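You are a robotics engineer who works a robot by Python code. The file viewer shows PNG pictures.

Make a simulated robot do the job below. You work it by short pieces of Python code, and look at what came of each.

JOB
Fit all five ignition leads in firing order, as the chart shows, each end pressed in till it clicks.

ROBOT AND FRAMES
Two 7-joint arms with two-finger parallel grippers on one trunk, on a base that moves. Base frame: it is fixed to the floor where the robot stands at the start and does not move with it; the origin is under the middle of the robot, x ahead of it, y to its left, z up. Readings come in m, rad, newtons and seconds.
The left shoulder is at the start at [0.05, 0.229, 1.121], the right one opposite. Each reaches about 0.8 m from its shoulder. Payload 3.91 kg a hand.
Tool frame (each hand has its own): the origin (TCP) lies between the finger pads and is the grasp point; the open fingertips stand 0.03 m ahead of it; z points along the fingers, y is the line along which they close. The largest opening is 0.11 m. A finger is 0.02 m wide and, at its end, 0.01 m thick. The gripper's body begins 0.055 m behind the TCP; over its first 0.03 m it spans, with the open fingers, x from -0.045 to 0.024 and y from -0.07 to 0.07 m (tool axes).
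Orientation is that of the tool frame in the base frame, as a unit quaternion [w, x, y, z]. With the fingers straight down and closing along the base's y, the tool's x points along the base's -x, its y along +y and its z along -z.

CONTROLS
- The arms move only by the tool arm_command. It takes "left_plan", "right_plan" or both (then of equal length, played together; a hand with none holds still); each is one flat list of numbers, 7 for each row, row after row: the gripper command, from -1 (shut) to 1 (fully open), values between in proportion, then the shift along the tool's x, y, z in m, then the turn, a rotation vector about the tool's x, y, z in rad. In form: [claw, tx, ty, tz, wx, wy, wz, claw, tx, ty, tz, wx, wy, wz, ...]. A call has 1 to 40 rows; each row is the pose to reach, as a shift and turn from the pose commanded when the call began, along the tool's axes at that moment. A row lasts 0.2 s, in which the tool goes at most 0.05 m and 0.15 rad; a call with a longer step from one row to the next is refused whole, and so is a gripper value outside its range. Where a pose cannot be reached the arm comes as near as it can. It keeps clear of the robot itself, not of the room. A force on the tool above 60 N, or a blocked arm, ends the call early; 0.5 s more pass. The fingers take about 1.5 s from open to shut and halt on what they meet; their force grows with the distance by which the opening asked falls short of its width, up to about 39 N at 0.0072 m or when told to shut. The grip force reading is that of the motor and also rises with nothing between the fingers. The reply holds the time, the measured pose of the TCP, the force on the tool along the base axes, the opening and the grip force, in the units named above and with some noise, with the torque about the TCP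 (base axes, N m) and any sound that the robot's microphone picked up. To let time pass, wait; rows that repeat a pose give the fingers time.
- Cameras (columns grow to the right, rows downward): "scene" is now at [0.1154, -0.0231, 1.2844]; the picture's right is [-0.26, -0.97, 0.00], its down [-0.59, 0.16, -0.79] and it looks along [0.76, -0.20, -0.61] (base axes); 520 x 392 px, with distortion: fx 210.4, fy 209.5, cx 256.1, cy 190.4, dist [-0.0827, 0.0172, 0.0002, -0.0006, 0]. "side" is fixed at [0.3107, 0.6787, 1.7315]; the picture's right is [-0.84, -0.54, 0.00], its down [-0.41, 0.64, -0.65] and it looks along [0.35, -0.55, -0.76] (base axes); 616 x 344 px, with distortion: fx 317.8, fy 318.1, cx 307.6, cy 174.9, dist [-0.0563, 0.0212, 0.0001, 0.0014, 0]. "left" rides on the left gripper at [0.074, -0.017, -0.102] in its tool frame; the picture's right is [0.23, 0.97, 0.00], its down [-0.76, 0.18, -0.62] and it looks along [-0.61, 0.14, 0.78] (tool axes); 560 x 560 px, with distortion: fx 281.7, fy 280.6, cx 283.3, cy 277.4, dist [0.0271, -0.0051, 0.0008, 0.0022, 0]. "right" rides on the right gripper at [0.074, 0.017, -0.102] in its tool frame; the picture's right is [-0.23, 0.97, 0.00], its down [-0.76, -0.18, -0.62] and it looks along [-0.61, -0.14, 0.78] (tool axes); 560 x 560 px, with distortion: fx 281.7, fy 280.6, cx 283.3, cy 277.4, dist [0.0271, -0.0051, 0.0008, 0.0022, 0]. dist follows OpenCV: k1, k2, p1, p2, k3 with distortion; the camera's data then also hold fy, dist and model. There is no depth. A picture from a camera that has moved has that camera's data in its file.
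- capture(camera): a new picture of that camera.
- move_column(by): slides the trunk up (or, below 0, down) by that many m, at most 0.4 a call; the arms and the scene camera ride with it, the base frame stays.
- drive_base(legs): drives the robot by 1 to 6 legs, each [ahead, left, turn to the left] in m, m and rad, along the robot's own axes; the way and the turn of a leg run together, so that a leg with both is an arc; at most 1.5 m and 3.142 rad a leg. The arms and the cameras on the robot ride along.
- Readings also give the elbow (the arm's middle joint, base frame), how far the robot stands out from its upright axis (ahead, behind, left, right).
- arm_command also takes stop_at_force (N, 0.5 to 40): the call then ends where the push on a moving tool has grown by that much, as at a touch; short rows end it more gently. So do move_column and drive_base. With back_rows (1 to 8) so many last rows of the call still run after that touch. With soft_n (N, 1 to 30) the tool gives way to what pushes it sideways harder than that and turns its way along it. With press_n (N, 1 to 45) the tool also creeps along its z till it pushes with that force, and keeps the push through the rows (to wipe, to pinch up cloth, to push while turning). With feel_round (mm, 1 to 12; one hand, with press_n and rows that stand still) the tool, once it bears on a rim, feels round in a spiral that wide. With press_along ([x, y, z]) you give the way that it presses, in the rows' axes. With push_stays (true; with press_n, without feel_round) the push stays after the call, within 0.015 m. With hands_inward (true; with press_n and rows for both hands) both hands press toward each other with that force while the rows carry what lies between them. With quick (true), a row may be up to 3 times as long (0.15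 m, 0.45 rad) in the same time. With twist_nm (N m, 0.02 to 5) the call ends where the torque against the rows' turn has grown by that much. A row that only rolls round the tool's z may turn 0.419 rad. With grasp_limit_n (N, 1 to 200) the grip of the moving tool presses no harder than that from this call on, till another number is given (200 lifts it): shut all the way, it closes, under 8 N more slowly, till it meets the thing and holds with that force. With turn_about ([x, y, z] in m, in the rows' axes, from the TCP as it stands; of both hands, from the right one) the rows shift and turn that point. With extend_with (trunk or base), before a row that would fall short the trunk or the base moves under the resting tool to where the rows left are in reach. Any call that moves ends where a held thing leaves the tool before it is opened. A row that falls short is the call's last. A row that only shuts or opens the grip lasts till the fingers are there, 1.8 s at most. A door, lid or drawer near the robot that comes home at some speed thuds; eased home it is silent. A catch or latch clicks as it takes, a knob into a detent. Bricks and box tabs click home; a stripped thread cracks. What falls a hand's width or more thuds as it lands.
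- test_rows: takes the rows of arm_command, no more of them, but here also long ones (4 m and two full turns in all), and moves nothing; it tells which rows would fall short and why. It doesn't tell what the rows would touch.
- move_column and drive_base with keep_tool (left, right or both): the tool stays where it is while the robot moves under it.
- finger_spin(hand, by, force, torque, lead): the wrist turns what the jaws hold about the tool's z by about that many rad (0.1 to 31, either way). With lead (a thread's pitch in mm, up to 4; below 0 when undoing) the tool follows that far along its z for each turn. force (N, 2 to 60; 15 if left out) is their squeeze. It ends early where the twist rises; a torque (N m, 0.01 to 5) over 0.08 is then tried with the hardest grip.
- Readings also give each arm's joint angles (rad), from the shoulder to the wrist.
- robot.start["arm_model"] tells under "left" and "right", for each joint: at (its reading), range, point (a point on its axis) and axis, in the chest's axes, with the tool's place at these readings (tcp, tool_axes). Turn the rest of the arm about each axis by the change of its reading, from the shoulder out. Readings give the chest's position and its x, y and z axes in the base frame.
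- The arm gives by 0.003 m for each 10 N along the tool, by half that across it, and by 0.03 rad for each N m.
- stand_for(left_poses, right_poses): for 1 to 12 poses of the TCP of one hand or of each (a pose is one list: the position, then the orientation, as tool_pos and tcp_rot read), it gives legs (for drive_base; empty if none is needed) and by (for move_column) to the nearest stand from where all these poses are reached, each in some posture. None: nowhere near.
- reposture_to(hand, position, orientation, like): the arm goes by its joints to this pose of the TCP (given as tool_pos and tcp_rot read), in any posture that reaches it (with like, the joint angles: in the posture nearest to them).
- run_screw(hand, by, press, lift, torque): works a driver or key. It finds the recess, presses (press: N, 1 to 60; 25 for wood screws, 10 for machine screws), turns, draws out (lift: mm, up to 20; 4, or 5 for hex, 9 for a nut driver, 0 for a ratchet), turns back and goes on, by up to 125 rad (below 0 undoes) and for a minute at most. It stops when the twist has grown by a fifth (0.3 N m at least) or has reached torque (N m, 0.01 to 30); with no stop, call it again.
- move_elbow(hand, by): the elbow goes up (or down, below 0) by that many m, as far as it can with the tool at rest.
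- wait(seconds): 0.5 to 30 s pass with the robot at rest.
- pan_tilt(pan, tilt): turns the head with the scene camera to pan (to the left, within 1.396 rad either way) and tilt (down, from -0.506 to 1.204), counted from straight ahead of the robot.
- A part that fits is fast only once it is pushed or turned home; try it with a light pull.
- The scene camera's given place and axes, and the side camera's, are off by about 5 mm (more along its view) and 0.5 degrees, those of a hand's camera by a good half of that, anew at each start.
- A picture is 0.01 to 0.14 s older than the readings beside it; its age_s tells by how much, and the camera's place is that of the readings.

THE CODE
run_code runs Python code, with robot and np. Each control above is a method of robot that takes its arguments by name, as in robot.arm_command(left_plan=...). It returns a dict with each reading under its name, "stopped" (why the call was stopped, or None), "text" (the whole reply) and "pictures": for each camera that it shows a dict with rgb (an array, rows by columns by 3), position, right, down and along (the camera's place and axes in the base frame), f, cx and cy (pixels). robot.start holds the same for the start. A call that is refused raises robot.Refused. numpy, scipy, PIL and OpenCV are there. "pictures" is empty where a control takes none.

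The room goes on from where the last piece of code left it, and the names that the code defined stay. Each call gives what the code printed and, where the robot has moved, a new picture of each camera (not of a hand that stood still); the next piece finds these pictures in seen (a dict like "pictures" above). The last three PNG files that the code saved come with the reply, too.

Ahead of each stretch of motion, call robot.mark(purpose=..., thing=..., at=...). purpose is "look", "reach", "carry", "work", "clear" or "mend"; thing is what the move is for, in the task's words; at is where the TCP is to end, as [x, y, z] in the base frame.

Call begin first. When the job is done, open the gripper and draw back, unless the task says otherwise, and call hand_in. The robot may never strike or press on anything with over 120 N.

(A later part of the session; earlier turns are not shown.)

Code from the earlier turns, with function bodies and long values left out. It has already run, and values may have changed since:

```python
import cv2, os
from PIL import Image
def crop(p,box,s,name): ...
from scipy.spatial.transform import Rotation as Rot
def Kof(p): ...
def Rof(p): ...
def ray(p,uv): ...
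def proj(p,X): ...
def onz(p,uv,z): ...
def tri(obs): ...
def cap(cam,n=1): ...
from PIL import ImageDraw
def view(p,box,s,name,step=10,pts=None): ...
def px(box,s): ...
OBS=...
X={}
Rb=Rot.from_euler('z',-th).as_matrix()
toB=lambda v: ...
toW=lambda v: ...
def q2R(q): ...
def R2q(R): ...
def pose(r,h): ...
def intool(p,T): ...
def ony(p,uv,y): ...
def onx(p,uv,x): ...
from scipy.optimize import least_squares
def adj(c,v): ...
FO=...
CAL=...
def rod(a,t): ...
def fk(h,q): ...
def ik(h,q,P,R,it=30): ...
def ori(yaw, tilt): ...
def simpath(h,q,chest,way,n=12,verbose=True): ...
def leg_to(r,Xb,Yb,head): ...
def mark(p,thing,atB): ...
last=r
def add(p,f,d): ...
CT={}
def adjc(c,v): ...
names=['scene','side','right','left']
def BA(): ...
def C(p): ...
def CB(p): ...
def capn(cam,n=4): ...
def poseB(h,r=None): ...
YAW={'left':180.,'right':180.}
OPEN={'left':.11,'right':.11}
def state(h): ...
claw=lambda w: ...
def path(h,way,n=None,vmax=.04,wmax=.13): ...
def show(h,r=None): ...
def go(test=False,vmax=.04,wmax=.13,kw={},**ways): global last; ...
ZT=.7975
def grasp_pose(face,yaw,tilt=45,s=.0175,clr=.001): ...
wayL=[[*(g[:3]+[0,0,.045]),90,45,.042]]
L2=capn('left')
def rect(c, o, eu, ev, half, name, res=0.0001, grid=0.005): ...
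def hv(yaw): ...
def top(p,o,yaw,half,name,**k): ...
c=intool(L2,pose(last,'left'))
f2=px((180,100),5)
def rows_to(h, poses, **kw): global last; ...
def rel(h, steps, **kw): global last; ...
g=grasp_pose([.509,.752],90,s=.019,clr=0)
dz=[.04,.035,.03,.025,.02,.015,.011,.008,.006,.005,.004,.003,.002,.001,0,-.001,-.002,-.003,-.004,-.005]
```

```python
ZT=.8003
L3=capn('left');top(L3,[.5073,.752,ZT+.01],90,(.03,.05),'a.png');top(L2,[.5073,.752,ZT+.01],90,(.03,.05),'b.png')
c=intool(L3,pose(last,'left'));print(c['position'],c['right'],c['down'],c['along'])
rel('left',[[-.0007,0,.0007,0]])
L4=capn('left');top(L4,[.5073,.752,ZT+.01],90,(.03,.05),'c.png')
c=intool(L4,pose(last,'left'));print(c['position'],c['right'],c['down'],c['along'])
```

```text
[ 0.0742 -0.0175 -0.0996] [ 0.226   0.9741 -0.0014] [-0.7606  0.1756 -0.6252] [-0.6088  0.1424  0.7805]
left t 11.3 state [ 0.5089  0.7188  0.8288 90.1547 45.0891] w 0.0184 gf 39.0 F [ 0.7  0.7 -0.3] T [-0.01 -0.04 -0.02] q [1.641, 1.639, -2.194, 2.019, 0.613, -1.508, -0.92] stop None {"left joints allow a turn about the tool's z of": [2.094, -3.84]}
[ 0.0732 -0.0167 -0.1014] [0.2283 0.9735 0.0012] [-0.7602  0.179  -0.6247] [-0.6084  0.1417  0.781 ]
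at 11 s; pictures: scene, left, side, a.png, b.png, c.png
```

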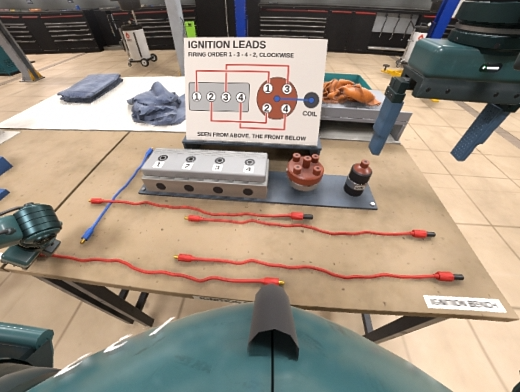

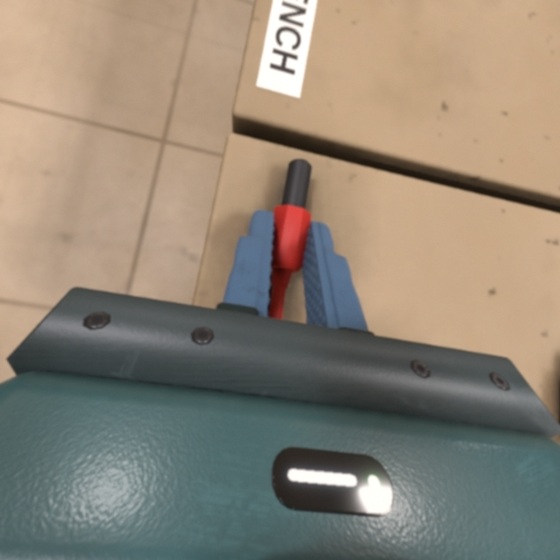

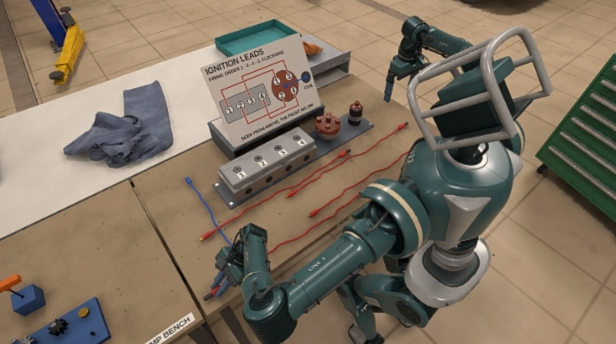

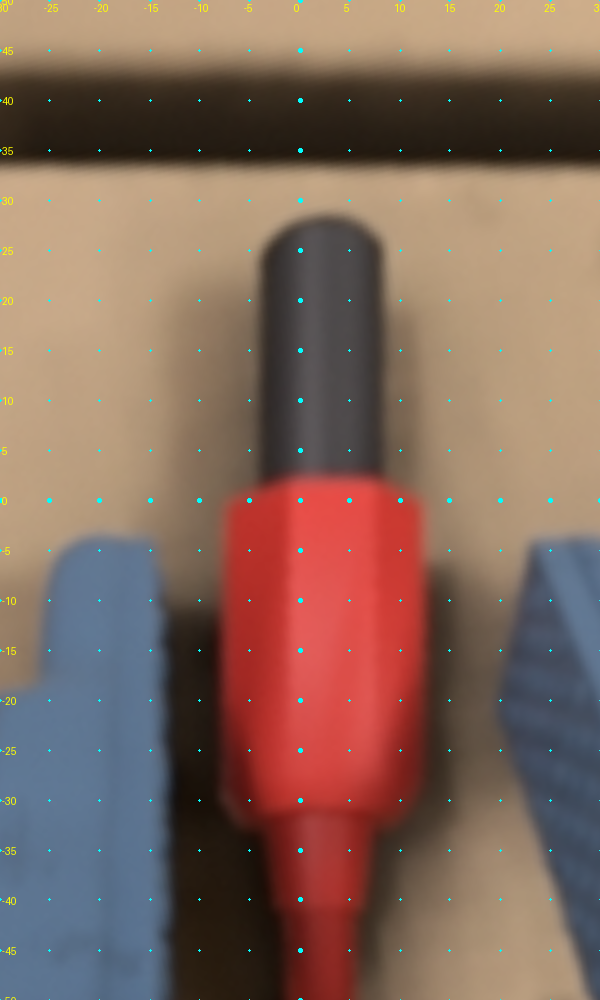

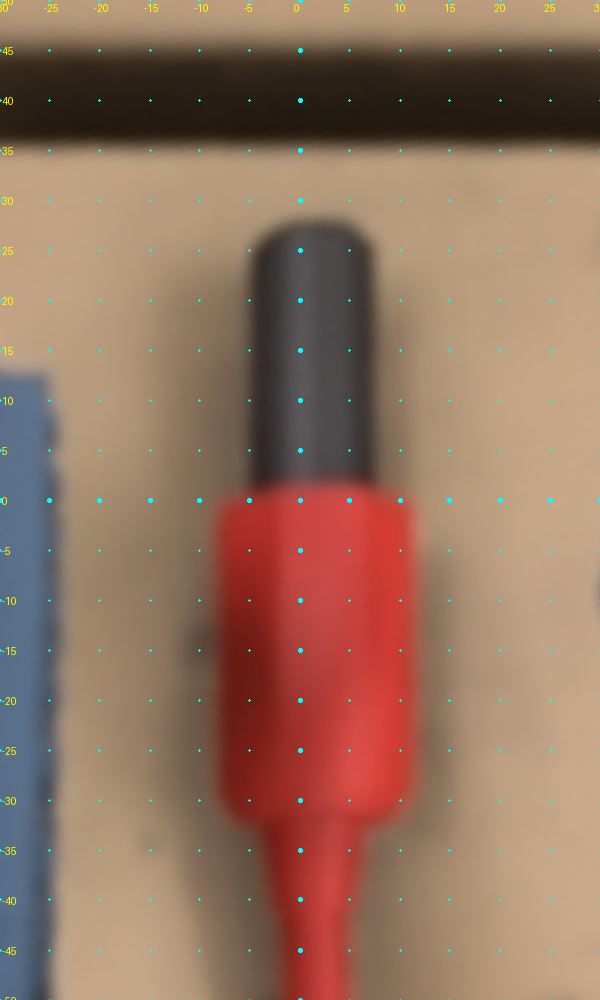

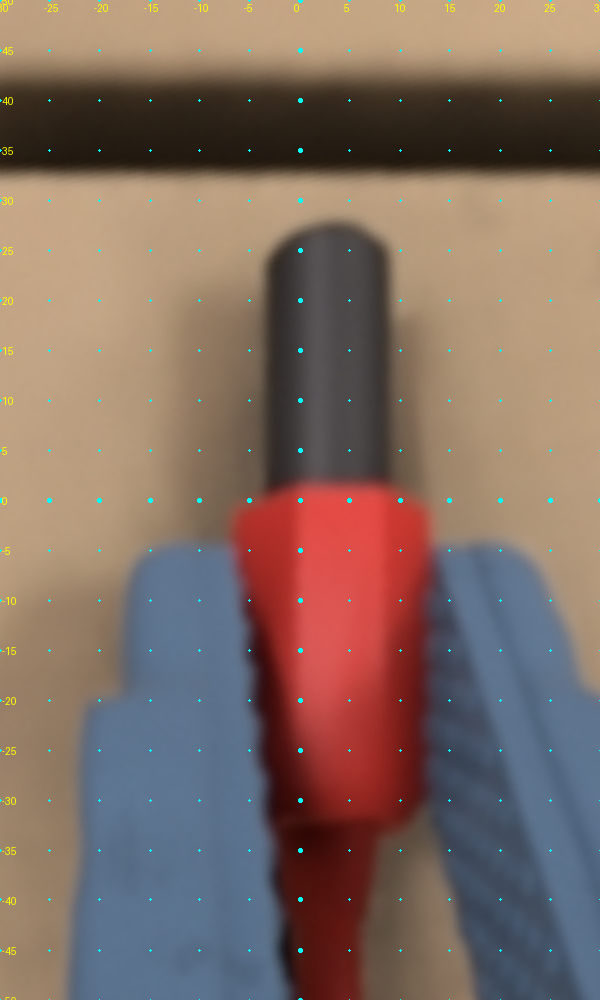

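```python
for h,sg in(('left',-1),('right',1)):
    az=np.radians(13.2)*sg;ti=np.radians(38.6);er=np.array([np.cos(az),np.sin(az),0]);ez=np.array([0,0,1.])
    CT[h]['position']=np.array([.074,.0173*sg,-.1018]);CT[h]['along']=-er*np.sin(ti)+ez*np.cos(ti);CT[h]['down']=-er*np.cos(ti)-ez*np.sin(ti);CT[h]['right']=np.cross(CT[h]['down'],CT[h]['along'])
def pose_from(p,h):
    R=Rot.from_matrix(Rof(p)@Rof(CT[h]).T).as_matrix();return toB(p['position']-R@CT[h]['position']),Rb.T@R
def poseB(h,r=None): return pose_from(robot.capture(camera=h)['pictures'][h],h)
for p in(L2,L3,L4): print(pose_from(p,'left')[0],toB(p['read']['left_tool_pos']))
PRI={'spot':(2,ZT,.0004),'spot2':(2,ZT,.0004),'spot3':(2,ZT,.0004)};FELT={}
def BA(pr=('p','t','c')):
    ks=[k for k in OBS if len(OBS[k])>1];ims={id(p):p for k in ks for p,_ in OBS[k]};ids=list(ims)
    def f(v):
        cal={n:v[6*i:6*i+6] for i,n in enumerate(names)};fg=v[24:27];Xs=v[27:27+3*len(ks)].reshape(-1,3);nz=v[27+3*len(ks):].reshape(-1,6)
        cs={i:adjc(ims[i],cal[ims[i]['name']]+nz[j]) for j,i in enumerate(ids)};res=[];D=dict(zip(ks,Xs))
        for k,x in zip(ks,Xs):
            for p,uv in OBS[k]: res.append((proj(cs[id(p)],x)-uv)/(.7 if '_' in k or k in('corner','plateFR') else .25))
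            if k in PRI: res.append([(x[2]-PRI[k][1])/PRI[k][2]])
            if k in FELT: res.append((toB(x)[:2]-FELT[k][:2])/.0007)
        for h in('right','left'):
            q=adjc(CT[h],cal[h]);res+=[(proj(q,[s[0]*fg[0],s[1]*fg[1],fg[2]])-uv)/.4 for s,uv in FO[h]]
        res.append((fg-[.01,.055,.03])/[.001,.0005,.0005])
        res+=[(D['p1']-2*D['p2']+D['p3'])/.0001,(D['p2']-2*D['p3']+D['p4'])/.0001,[(D['p1'][2]-D['p4'][2])/.0001]]
        res+=[[(D[k][2]-D['tRL'][2])/.0001 for k in('tRR','tFL','tFR')],(D['tRL']+D['tFR']-2*D['tC'])[:2]/.0001,(D['tRR']+D['tFL']-2*D['tC'])[:2]/.0001]
        for n in names: res.append(cal[n]/(np.array([.005,.005,.008,.009,.009,.009])*(1 if n in names[:2] else .55)))
        res.append((nz/np.array([.0003]*3+[.0007]*3)).ravel())
        return np.concatenate(res)
    v0=np.r_[np.concatenate([CAL[n] for n in names]),.01,.055,.03,np.concatenate([X[k] if k in X else tri(OBS[k])[0] for k in ks]),np.zeros(6*len(ids))]
    s=least_squares(f,v0,loss='soft_l1',x_scale=.001,max_nfev=15);v=s.x
    sd=np.sqrt(np.diag(np.linalg.inv(s.jac.T@s.jac)))
    print('rms',np.sqrt(np.mean(s.fun**2)),abs(s.fun).max(),v[24:27])
    for i,n in enumerate(names): CAL[n]=v[6*i:6*i+6];print(n,CAL[n])
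    for i,k in enumerate(ks):
        X[k]=v[27+3*i:30+3*i]
        if k[0] in pr and k not in('corner','plateFR'): print(k,toB(X[k]),sd[27+3*i:30+3*i])
BA()
def inhand(h,p,name,tilt=45):
    # picture on the boot's mid plane in the tool frame; origin = level with the lower finger corner
    t=np.radians(tilt);a=np.array([np.cos(t),0,np.sin(t)]);up=np.array([np.sin(t),0,-np.cos(t)])
    o=np.array([-.01,0,.03])+up*HOLD[h]['up'];c=adjc(CT[h],CAL[h]);c['rgb']=p['rgb']
    rect(c,o+a*.02,[0,1,0],a,(.025,.04),name,res=.00008)
def tip_tool(h):
    H=HOLD[h];t=np.radians(H['tilt']);a=np.array([np.cos(t),0,np.sin(t)]);up=np.array([np.sin(t),0,-np.cos(t)])
    return np.array([-.01,H.get('y',0),.03])+up*H['up']+a*H['len']
def c1z(h):
    p,R=poseB(h);return (p+R@[-.01,0,.03])[2]
HOLD={'left':dict(tilt=45,up=ZT+.01-c1z('left'),len=.045)};print(HOLD)
inhand('left',L4,'a.png')
def ins_pose(h,tip,yaw,dt=0):
    t=HOLD[h]['tilt']-90+dt;return np.r_[np.array(tip)-ori(yaw,t)@tip_tool(h),yaw,t]
w=ins_pose('left',toB(X['p1'])+[0,0,.025],150);print(w)
wayL=[[.515,.70,.88,92,38],[.64,.60,.99,120,-5],w]
go(test=True,left=wayL)
```

```text
[0.5052 0.7201 0.8722] [0.5055 0.72   0.8726]
[0.5103 0.7192 0.8276] [0.5105 0.7177 0.829 ]
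[0.5093 0.7184 0.8279] [0.5089 0.7188 0.8288]
rms 0.8589136919618526 8.030219124182668 [0.0096 0.0554 0.0301]
scene [ 0.0054 -0.0014  0.0024 -0.0032  0.0021  0.0082]
side [-0.0004  0.0001 -0.0006 -0.0007  0.003  -0.0052]
right [-0.0004  0.0003  0.0038 -0.0023 -0.0052 -0.0005]
left [-0.0017  0.0013  0.001   0.0016 -0.0029 -0.0005]
p1 [0.812  0.4732 0.8941] [0.0019 0.0013 0.0021]
p2 [0.812  0.3852 0.8941] [0.0017 0.0012 0.0021]
p3 [0.812  0.2971 0.8941] [0.0016 0.0011 0.0021]
p4 [0.812  0.209  0.8941] [0.0016 0.0012 0.0021]
tRL [0.8403 0.0751 0.9072] [0.0016 0.0011 0.0019]
tRR [0.8403 0.0208 0.9072] [0.0015 0.0011 0.0019]
tFL [0.7857 0.0749 0.9072] [0.0014 0.001  0.0019]
tFR [0.7857 0.0207 0.9072] [0.0014 0.001  0.0019]
tC [0.813  0.0479 0.9192] [0.0014 0.001  0.0019]
coil [ 0.8129 -0.1128  0.9189] [0.0019 0.0015 0.0023]
{'left': {'tilt': 45, 'up': np.float64(0.010680092854070122), 'len': 0.045}}
[  0.7968   0.482    0.9783 150.     -45.    ]
17 rows every row is in reach
at 11 s; pictures: scene, side, a.png
```

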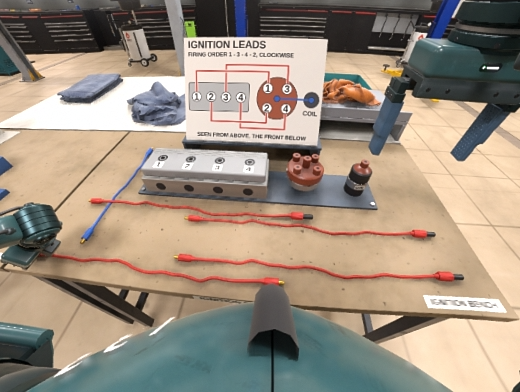

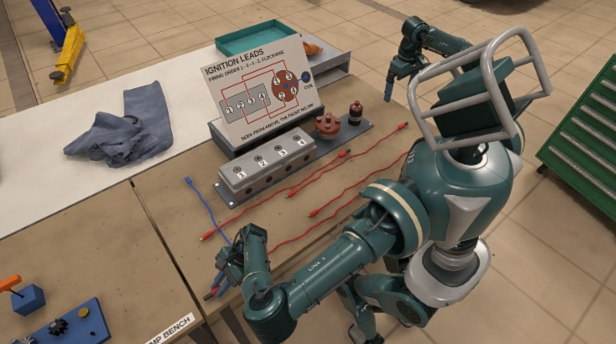

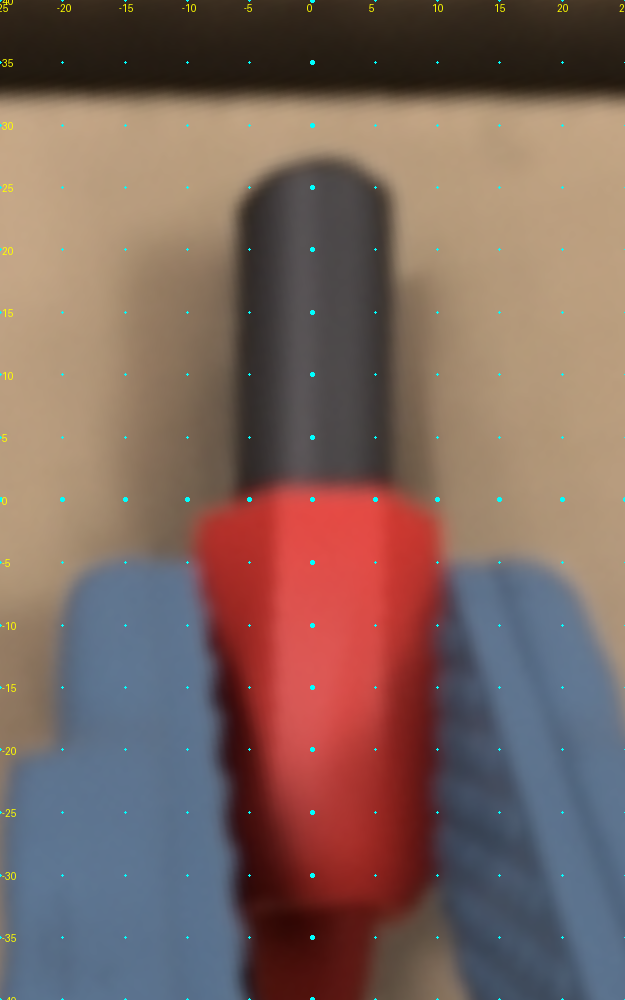

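```python
class SOL: pass
def least_squares(f,v0,**k):
    v=np.array(v0,float)
    for it in range(4):
        r_=f(v);J=np.array([(f(v+1e-6*e)-r_)/1e-6 for e in np.eye(len(v))]).T
        dv=0*v
        for j in range(6):
            w=(1+((r_+J@dv)/2)**2)**-.25;dv=np.linalg.lstsq(J*w[:,None],-r_*w,rcond=None)[0]
        v=v+dv
        if abs(dv).max()<1e-4:break
    s=SOL();s.x=v;s.fun=f(v);s.jac=J;return s
ZT=.7995
PRI={k:(2,ZT,.0004) for k in PRI};BA()
HOLD['left']['up']=ZT+.01-c1z('left');print(HOLD)
w=ins_pose('left',toB(X['p1'])+[0,0,.025],150)
mark('carry','lead 1, plug end',w[:3]);go(left=[[.515,.70,.88,92,38],[.64,.60,.99,120,-5],w])
L5=capn('left');inhand('left',L5,'a.png');view(L5,(170,30,420,290),4.5,'b.png',pts=proj(C(L5),X['p1']))
crop(capn('side'),(170,100,450,320),4,'c.png')
```

```text
rms 0.42505600243372504 3.208310824899627 [0.0097 0.0558 0.0299]
scene [ 0.0069 -0.0019  0.002  -0.0026  0.0012  0.0083]
side [ 0.0013 -0.0012  0.0002 -0.0006  0.0026 -0.0052]
right [-0.001   0.0005  0.0032 -0.0026 -0.0038 -0.0007]
left [-0.0016  0.0016 -0.0005  0.0008 -0.0041 -0.0011]
p1 [0.8112 0.4718 0.8959] [0.0015 0.001  0.001 ]
p2 [0.8113 0.3839 0.8959] [0.0013 0.0009 0.001 ]
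p3 [0.8113 0.2959 0.8959] [0.0012 0.0008 0.001 ]
p4 [0.8114 0.2079 0.8959] [0.0012 0.0009 0.001 ]
tRL [0.8395 0.0743 0.9087] [0.0012 0.0008 0.0009]
tRR [0.8396 0.0201 0.9087] [0.0012 0.0008 0.0009]
tFL [0.785  0.0741 0.9087] [0.0011 0.0008 0.0009]
tFR [0.7851 0.0199 0.9087] [0.0011 0.0008 0.0009]
tC [0.8123 0.0471 0.9208] [0.0011 0.0008 0.001 ]
coil [ 0.8123 -0.1133  0.9203] [0.0015 0.0012 0.0015]
{'left': {'tilt': 45, 'up': np.float64(0.0098800928540701), 'len': 0.045}}
left t 15.2 state [  0.7912   0.4791   0.9804 149.3651 -44.886 ] w 0.0184 gf 39.3 F [0.4 0.4 0.1] T [ 0.01 -0.03 -0.01] q [1.695, 1.211, -1.745, 1.646, 1.714, -0.731, -0.157] stop None {"left joints allow a turn about the tool's z of": [2.793, -3.142]}
at 16 s; pictures: scene, left, side, a.png, b.png, c.png
```

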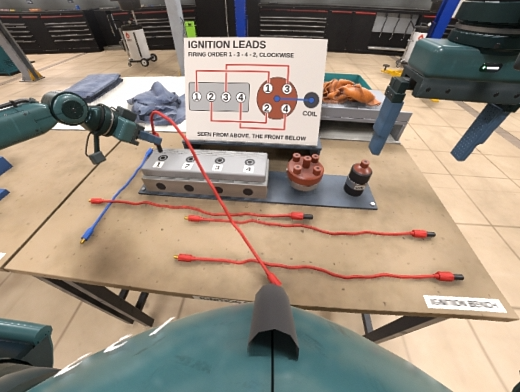

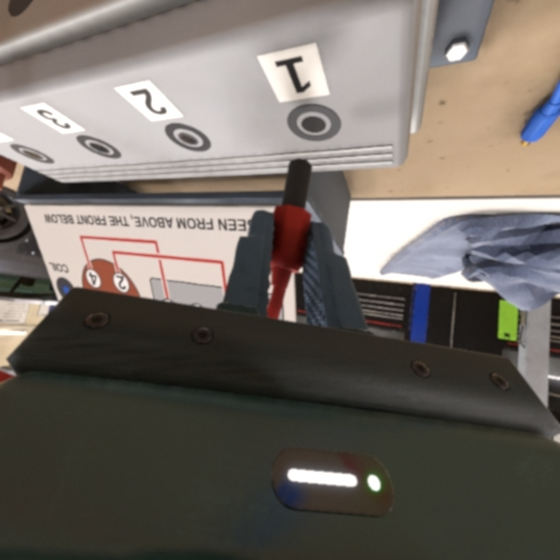

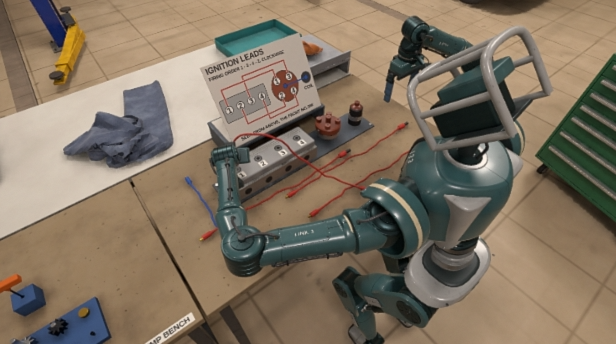

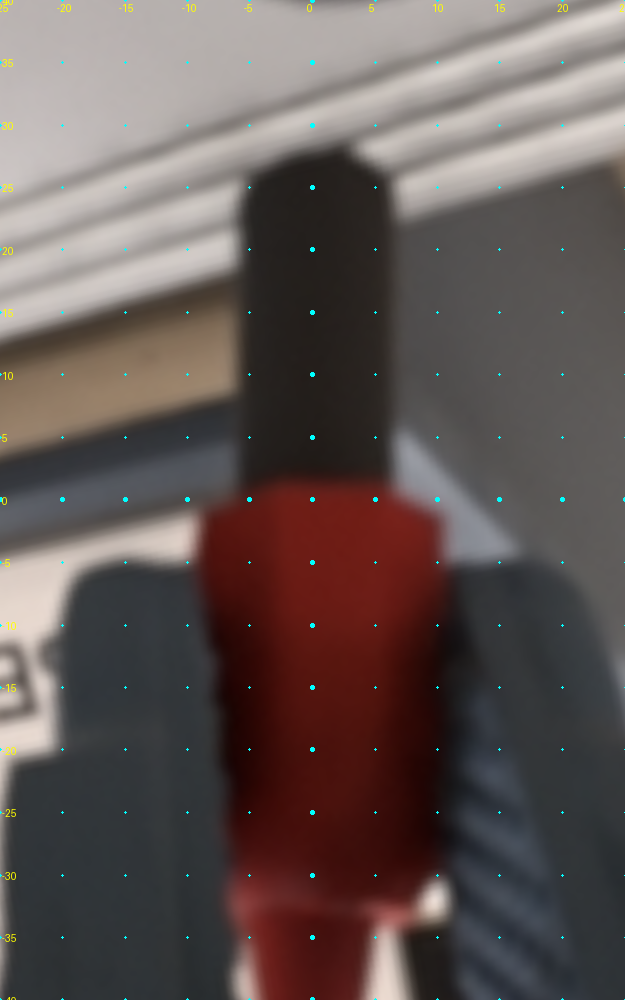

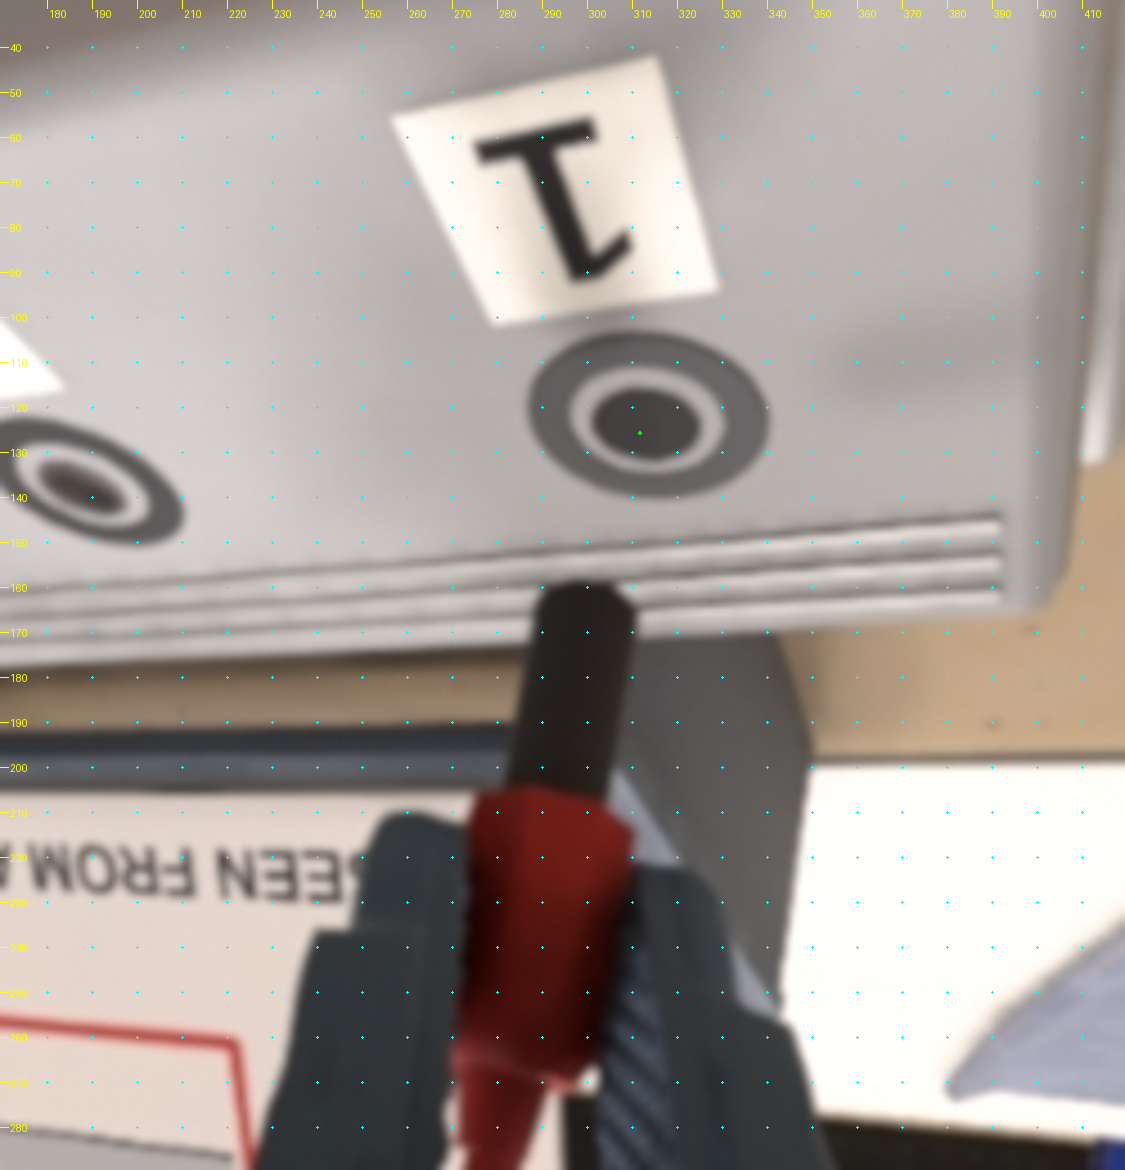

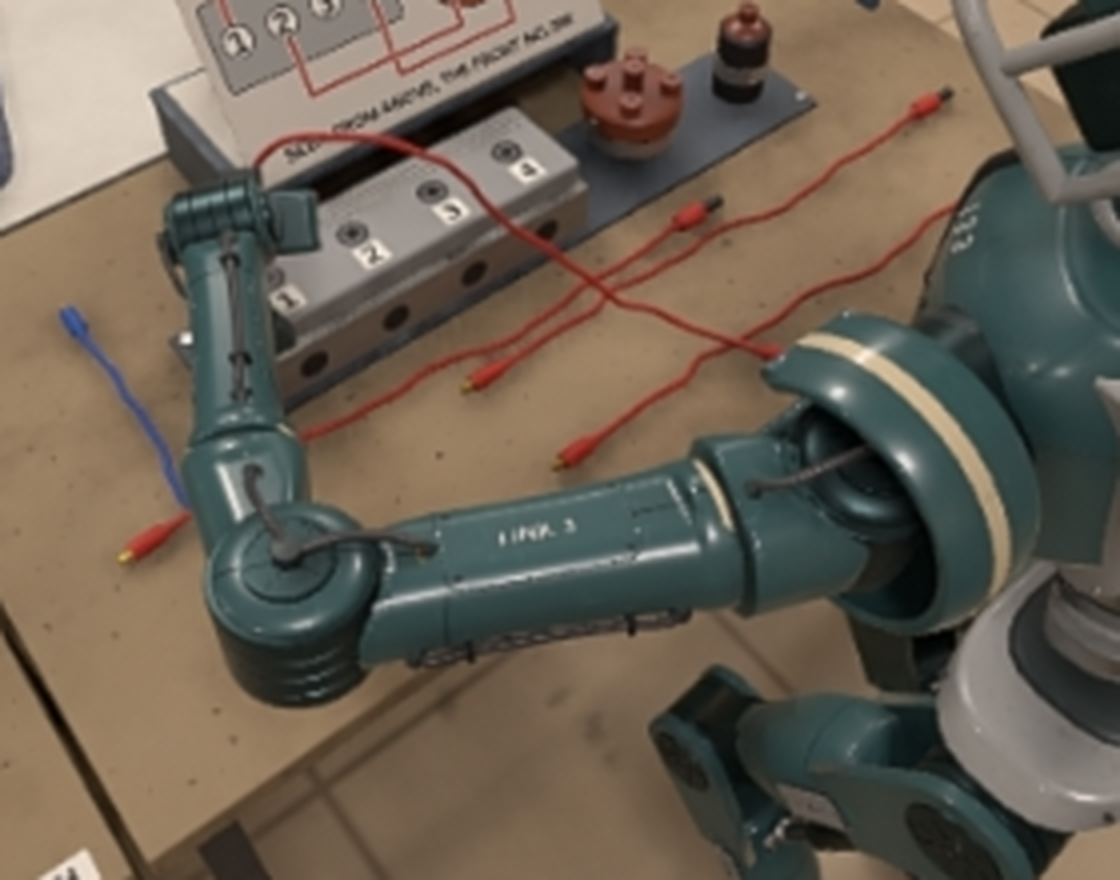

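```python
from scipy.ndimage import map_coordinates
from scipy.optimize import minimize
def circ(p,o,r0,rng=.003,sign=0):
    # centre of a level circle of radius about r0 near bench point o; returns bench point, pixel, radius, score
    c=CB(p);g=cv2.GaussianBlur(p['rgb'].astype('f4'),(0,0),.5);an=np.linspace(0,2*np.pi,48,endpoint=False);E=np.c_[np.cos(an),np.sin(an),0*an]
    dr=.7*np.linalg.norm(c['position']-o)/c['f']
    def sc(v):
        oo=np.array(o)+[v[0]*1e-3,v[1]*1e-3,0];uv=proj(c,np.r_[oo+E*(v[2]*1e-3-dr),oo+E*(v[2]*1e-3+dr)])
        I=np.array([map_coordinates(g[...,k],uv.T[::-1],order=1) for k in range(3)]);d=I[:,48:]-I[:,:48]
        return -np.linalg.norm(d.mean(1)) if sign==0 else -sign*d.mean()
    gs=np.arange(-rng,rng+1e-6,.0005)*1e3;b=min(((sc([x,y,r0*1e3]),x,y) for x in gs for y in gs))
    s=minimize(sc,[b[1],b[2],r0*1e3],method='Nelder-Mead',options=dict(initial_simplex=np.array([b[1],b[2],r0*1e3])+np.r_[np.zeros((1,3)),.3*np.eye(3)],xatol=.01,fatol=.01))
    oo=np.array(o)+[s.x[0]*1e-3,s.x[1]*1e-3,0];return oo,proj(c,oo),s.x[2],-s.fun
for k in('p1','p2','p3','p4'):
    a=circ(L5,toB(X[k]),.006,sign=1);b=circ(L5,toB(X[k]),.0135,sign=1);print(k,a,b)
    if k!='p4': OBS[k].append((L5,a[1]))
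top(L5,toB(X['p1']),0,.03,'a.png')
BA()
def tipB(h):
    p,R=poseB(h);return p+R@tip_tool(h)
print(tipB('left'))
S2=capn('scene',6);view(S2,(110,100,200,175),12,'b.png',pts=proj(CB(S2),[tipB('left'),toB(X['p1'])]))
```

```text
p1 (array([0.81  , 0.4729, 0.8959]), array([313.077 , 123.9961]), np.float64(6.5879713989742985), np.float64(45.795162200927734)) (array([0.8096, 0.4732, 0.8959]), array([313.266 , 123.4044]), np.float64(14.842076630220419), np.float64(35.7913703918457))
p2 (array([0.8098, 0.3851, 0.8959]), array([187.7726, 137.9616]), np.float64(6.0852386442748525), np.float64(38.02936553955078)) (array([0.8094, 0.3857, 0.8959]), array([188.0527, 137.4913]), np.float64(14.640492221969954), np.float64(45.70014953613281))
p3 (array([0.8096, 0.2975, 0.8959]), array([ 99.1454, 147.1138]), np.float64(6.148462736440278), np.float64(37.161888122558594)) (array([0.8092, 0.2981, 0.8959]), array([ 99.2135, 146.7826]), np.float64(14.703862231135442), np.float64(40.51327133178711))
p4 (array([0.8096, 0.2095, 0.8959]), array([ 32.4112, 153.9367]), np.float64(6.413979994514121), np.float64(26.454566955566406)) (array([0.8089, 0.211 , 0.8959]), array([ 32.5338, 153.4061]), np.float64(14.675598013529072), np.float64(35.548370361328125))
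rms 0.4273801864350734 3.1966983955264823 [0.0096 0.0557 0.0299]
scene [ 0.0066 -0.0017  0.0023 -0.0031  0.0006  0.0083]
side [ 0.0013 -0.0015  0.0005 -0.0014  0.0025 -0.006 ]
right [-0.0013  0.0006  0.0036 -0.0015 -0.0019 -0.0006]
left [-0.0018  0.0016 -0.      0.0014 -0.0026 -0.0013]
p1 [0.8108 0.4725 0.8955] [0.0007 0.0006 0.0005]
p2 [0.8108 0.3845 0.8955] [0.0006 0.0006 0.0005]
p3 [0.8108 0.2965 0.8955] [0.0006 0.0006 0.0005]
p4 [0.8107 0.2085 0.8956] [0.0006 0.0007 0.0005]
tRL [0.8394 0.075  0.9082] [0.001  0.0007 0.0007]
tRR [0.8394 0.0208 0.9082] [0.001  0.0007 0.0007]
tFL [0.7849 0.0747 0.9082] [0.0009 0.0006 0.0007]
tFR [0.785  0.0205 0.9082] [0.0009 0.0006 0.0007]
tC [0.8122 0.0478 0.9203] [0.0009 0.0006 0.0008]
coil [ 0.8123 -0.1126  0.9197] [0.0014 0.0011 0.0014]
[0.8072 0.47   0.9209]
at 16 s; pictures: a.png, b.png
```

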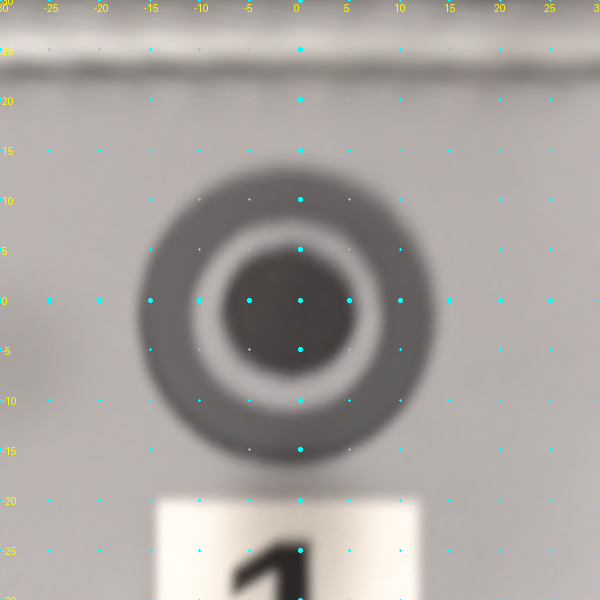

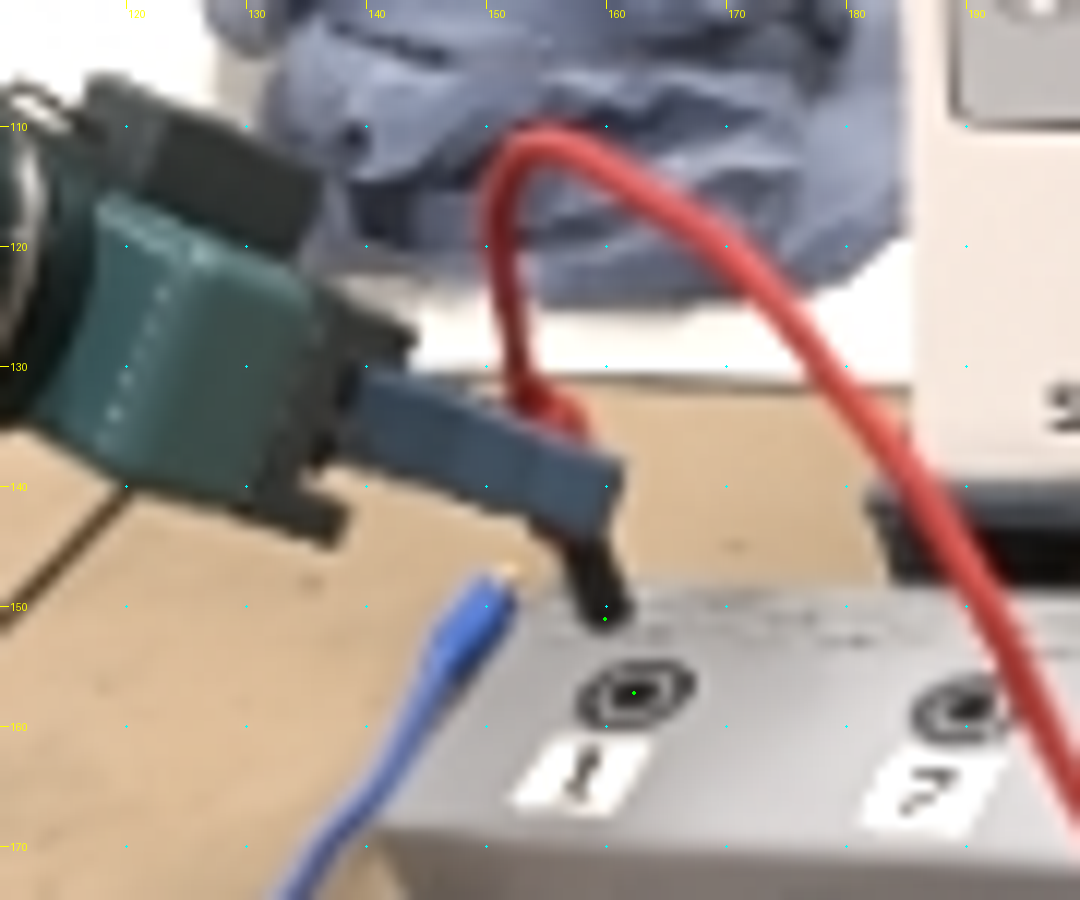

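```python
HOLD['left']['y']=.0004
w=ins_pose('left',toB(X['p1'])+[0,0,.004],149.5)
mark('carry','lead 1, plug end',w[:3]);go(left=[w],vmax=.02)
L6=capn('left');print(tipB('left'),tipB('left')-toB(X['p1']));top(L6,toB(X['p1']),-30,.03,'a.png')
```

```text
left t 16.7 state [  0.7972   0.4818   0.959  149.8078 -45.1557] w 0.0184 gf 38.6 F [-0.2 -0.6 -0.4] T [ 0.   -0.04  0.01] q [1.677, 1.194, -1.796, 1.618, 1.73, -0.661, -0.176] stop None {"left joints allow a turn about the tool's z of": [2.793, -3.142]}
[0.8134 0.4729 0.8999] [0.0026 0.0004 0.0044]
at 17 s; pictures: scene, left, side, a.png
```

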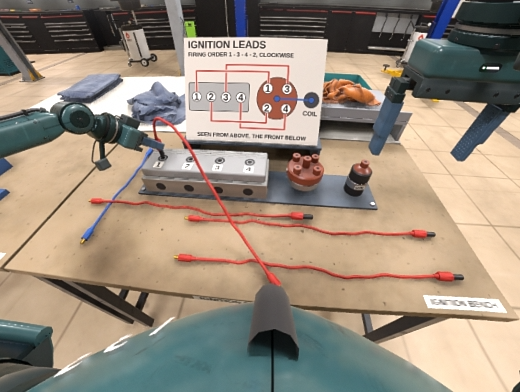

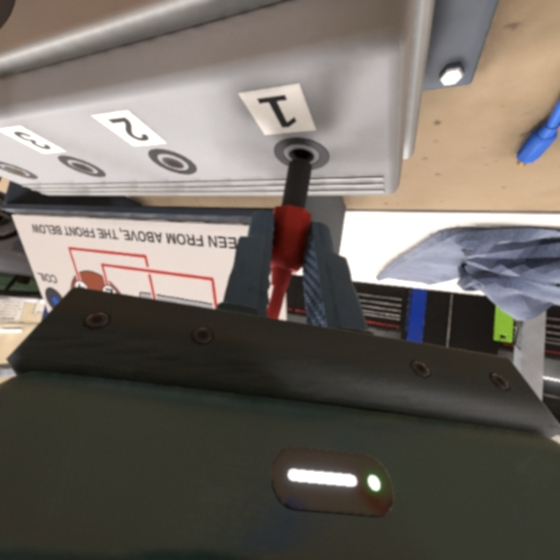

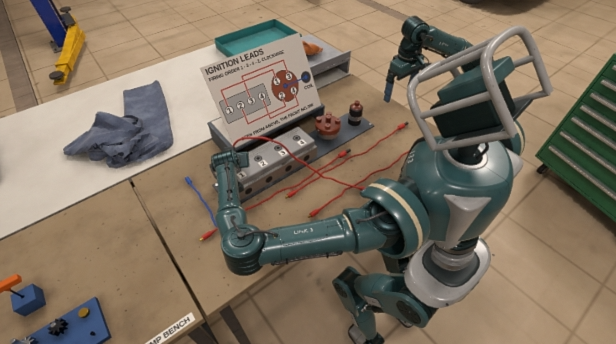

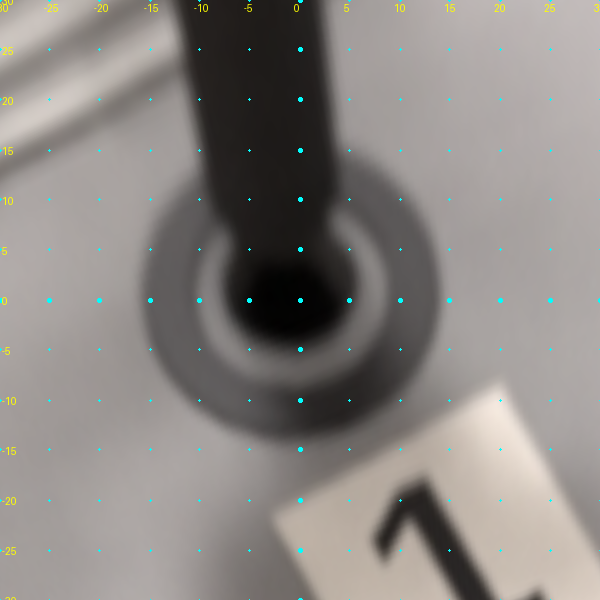

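```python
def fkB(h,r):
    P_,R_,_,_=fk(h,r[h+'_joint angles']);A=np.array(r['chest axes']).T;return toB(A@P_+r['chest position']),Rb.T@A@R_
for p in(L2,L3,L4,L5,L6):
    a=pose_from(p,'left');b=pose(p['read'],'left');c=fkB('left',p['read'])
    print((a[0]-c[0])*1e3,(toB(b[0])-c[0])*1e3,Rot.from_matrix(a[1]@c[1].T).as_rotvec()*1e3,Rot.from_matrix(Rb.T@b[1]@c[1].T).as_rotvec()*1e3)
o=circ(L6,toB(X['p1'])-[0,0,.0002],.0148,sign=1);d=o[0]-tipB('left');print(o,d)
mark('work','lead 1, plug end into plug 1',state('left')[:3]+[d[0],d[1],-.029])
rel('left',[[d[0],d[1],-z,0] for z in [.001,.0025,.004,.0055,.007,.0085,.01,.012,.014,.016,.018,.020,.022,.024,.026,.028,.030]],stop_at_force=7)
print(tipB('left')-toB(X['p1']))
```

```text
[ 0.2223  1.2004 -0.2382] [0.4623 1.0997 0.1226] [ 1.047  -0.1985  1.6735] [-1.2952 -1.9586 -1.1032]
[-0.2539  1.1837 -1.2803] [-0.0462 -0.3217  0.1188] [ 1.2164  0.9425 -2.416 ] [2.515  0.4817 0.5144]
[ 0.4837  0.4951 -0.9895] [ 0.0106  0.8701 -0.0887] [0.7352 0.3519 0.729 ] [ 1.9438 -0.3082  0.0713]
[-1.1717  0.1671 -1.2152] [-0.5631  1.7956 -1.4973] [-0.1397  1.0067 -0.5732] [-0.031   0.8146  0.4909]
[-0.3119  0.9959 -0.4023] [-0.7369  1.3871 -0.9046] [ 1.4481 -0.2803 -2.495 ] [2.0106 1.4834 2.6533]
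(array([0.8123, 0.4727, 0.8953]), array([301.0003, 154.7301]), np.float64(15.02078819158232), np.float64(23.531150817871094)) [-0.0011 -0.0001 -0.0046]
left t 18.7 state [  0.795    0.4831   0.9542 149.7897 -45.2044] w 0.0184 gf 38.9 F [-2.5  0.2  0. ] T [ 0.02  0.08 -0.03] q [1.66, 1.199, -1.791, 1.621, 1.73, -0.651, -0.183] stop stopped in row 7 (left hand): the force on the tool changed by as much as was asked; the commanded pose now lies on the row's line, as far along as the tool got {"left joints allow a turn about the tool's z of": [2.793, -3.142], 'stopped in row 7 (left hand)': "the force on the tool changed by as much as was asked; the commanded pose now lies on the row's line, as far along as the tool got"}
[ 0.0004  0.0014 -0.0004]
at 19 s; pictures: scene, left, side
```

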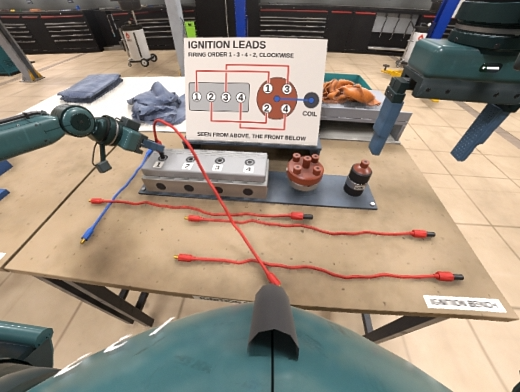

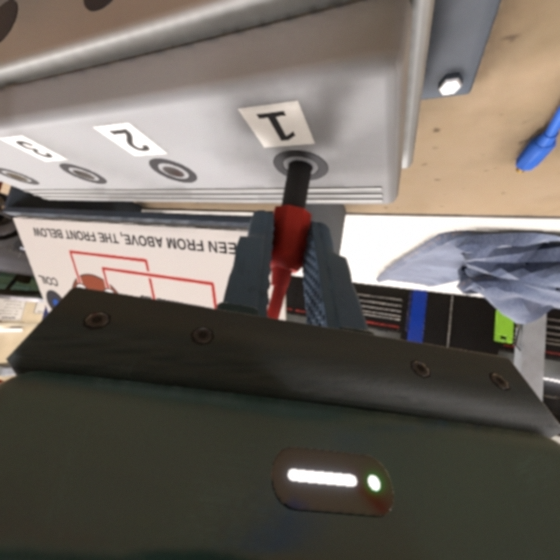

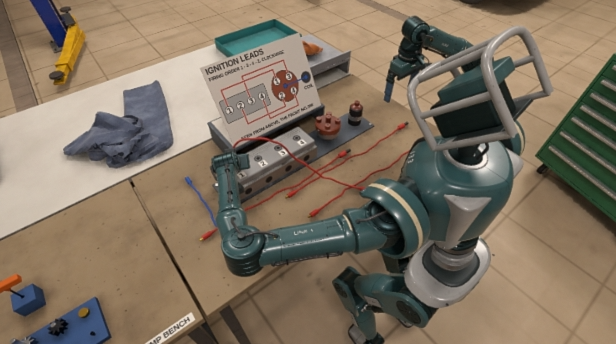

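```python
L7=capn('left');top(L7,toB(X['p1']),-30,.03,'a.png');inhand('left',L7,'b.png')
o=circ(L7,toB(X['p1'])-[0,0,.0002],.0148,sign=1);print(o,o[0]-tipB('left'))
S3=capn('scene',6);view(S3,(140,125,180,170),20,'c.png',pts=proj(CB(S3),[tipB('left'),toB(X['p1'])]))
```

```text
(array([0.8132, 0.4731, 0.8953]), array([300.0852, 166.0578]), np.float64(15.154772652036069), np.float64(22.359235763549805)) [ 0.0019 -0.0008  0.0002]
at 19 s; pictures: a.png, b.png, c.png
```

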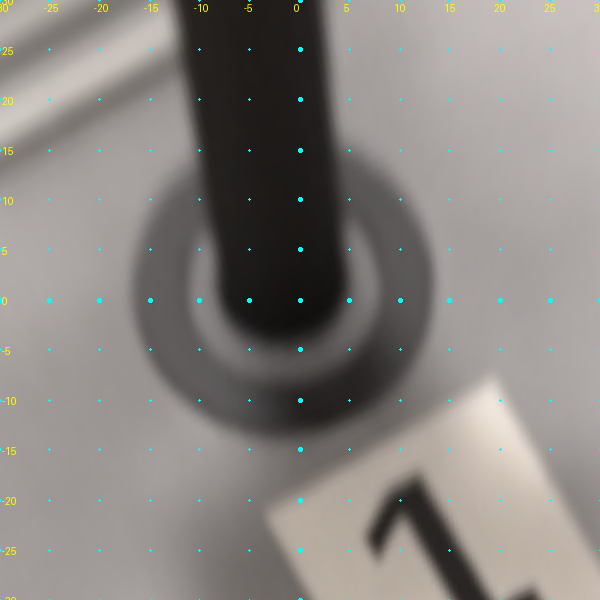

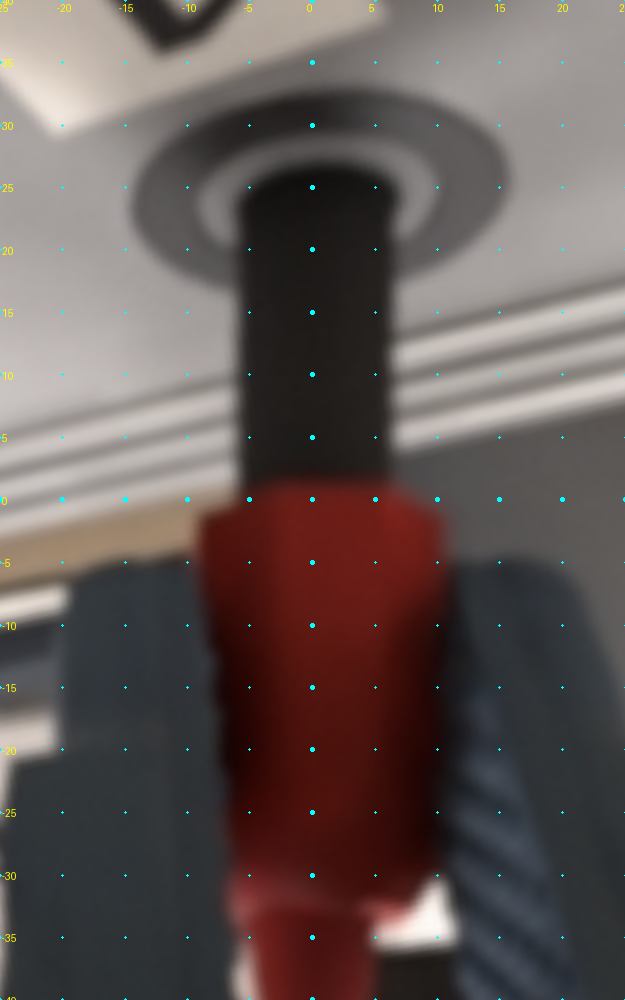

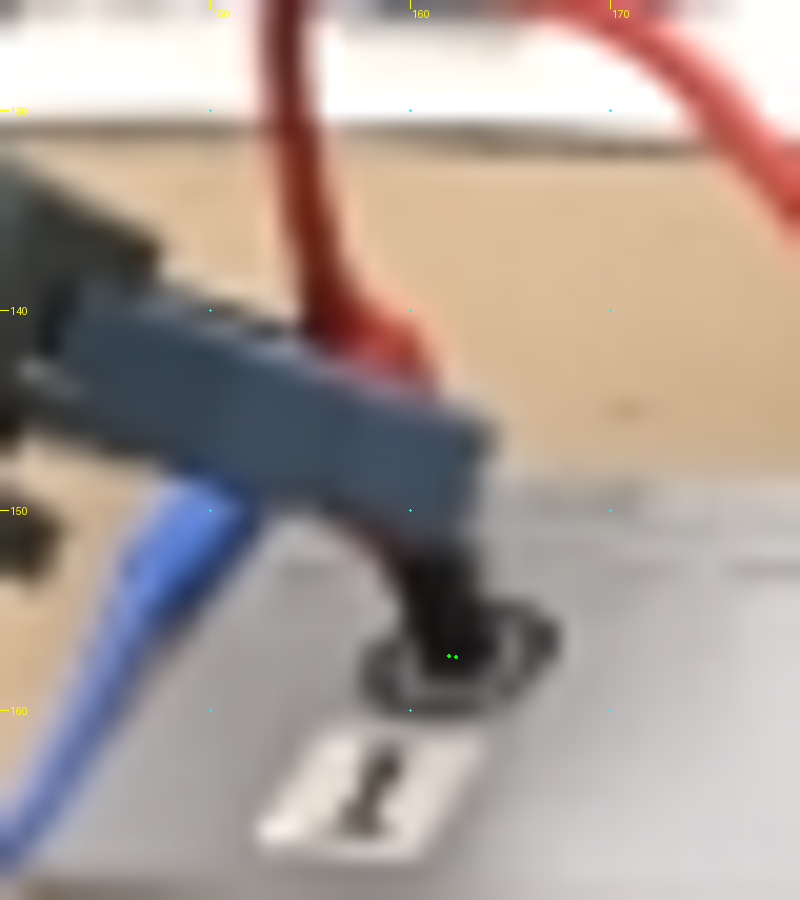

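```python
def press(h,f,feel=None,n=2):
    global last
    p0,R0_=poseB(h);kw=dict(press_n=f,press_along=[float(x) for x in np.array([0,0,-1.])@R0_])
    if feel: kw['feel_round']=feel
    last=robot.arm_command(**{h+'_plan':[-1,0,0,0,0,0,0]*n},**kw);show(h)
press('left',25,2);print(tipB('left')-toB(X['p1']))
L8=capn('left');inhand('left',L8,'b.png')
```

```text
left t 22.6 state [  0.7936   0.4834   0.9282 150.1487 -47.0369] w 0.0183 gf 38.9 F [-4.  -0.7  3. ] T [ 0.    0.23 -0.03] q [1.578, 1.21, -1.785, 1.627, 1.702, -0.55, -0.194] stop stopped in row 2 (left hand): it sank and bears again, or is held from two sides; the commanded pose is now the measured one {'left_mean force': [-2.32, 1.67, 8.24], 'right_mean force': [-0.05, 0.13, 0.01], "left joints allow a turn about the tool's z of": [2.793, -3.491], 'the left tool went since the first touch': [-0.0015, 0.0013, -0.0264], 'heard': 'snap', 'stopped in row 2 (left hand)': 'it sank and bears again, or is held from two sides; the commanded pose is now the measured one'}
[ 0.0009  0.0012 -0.0258]
at 23 s; pictures: scene, left, side, b.png
```

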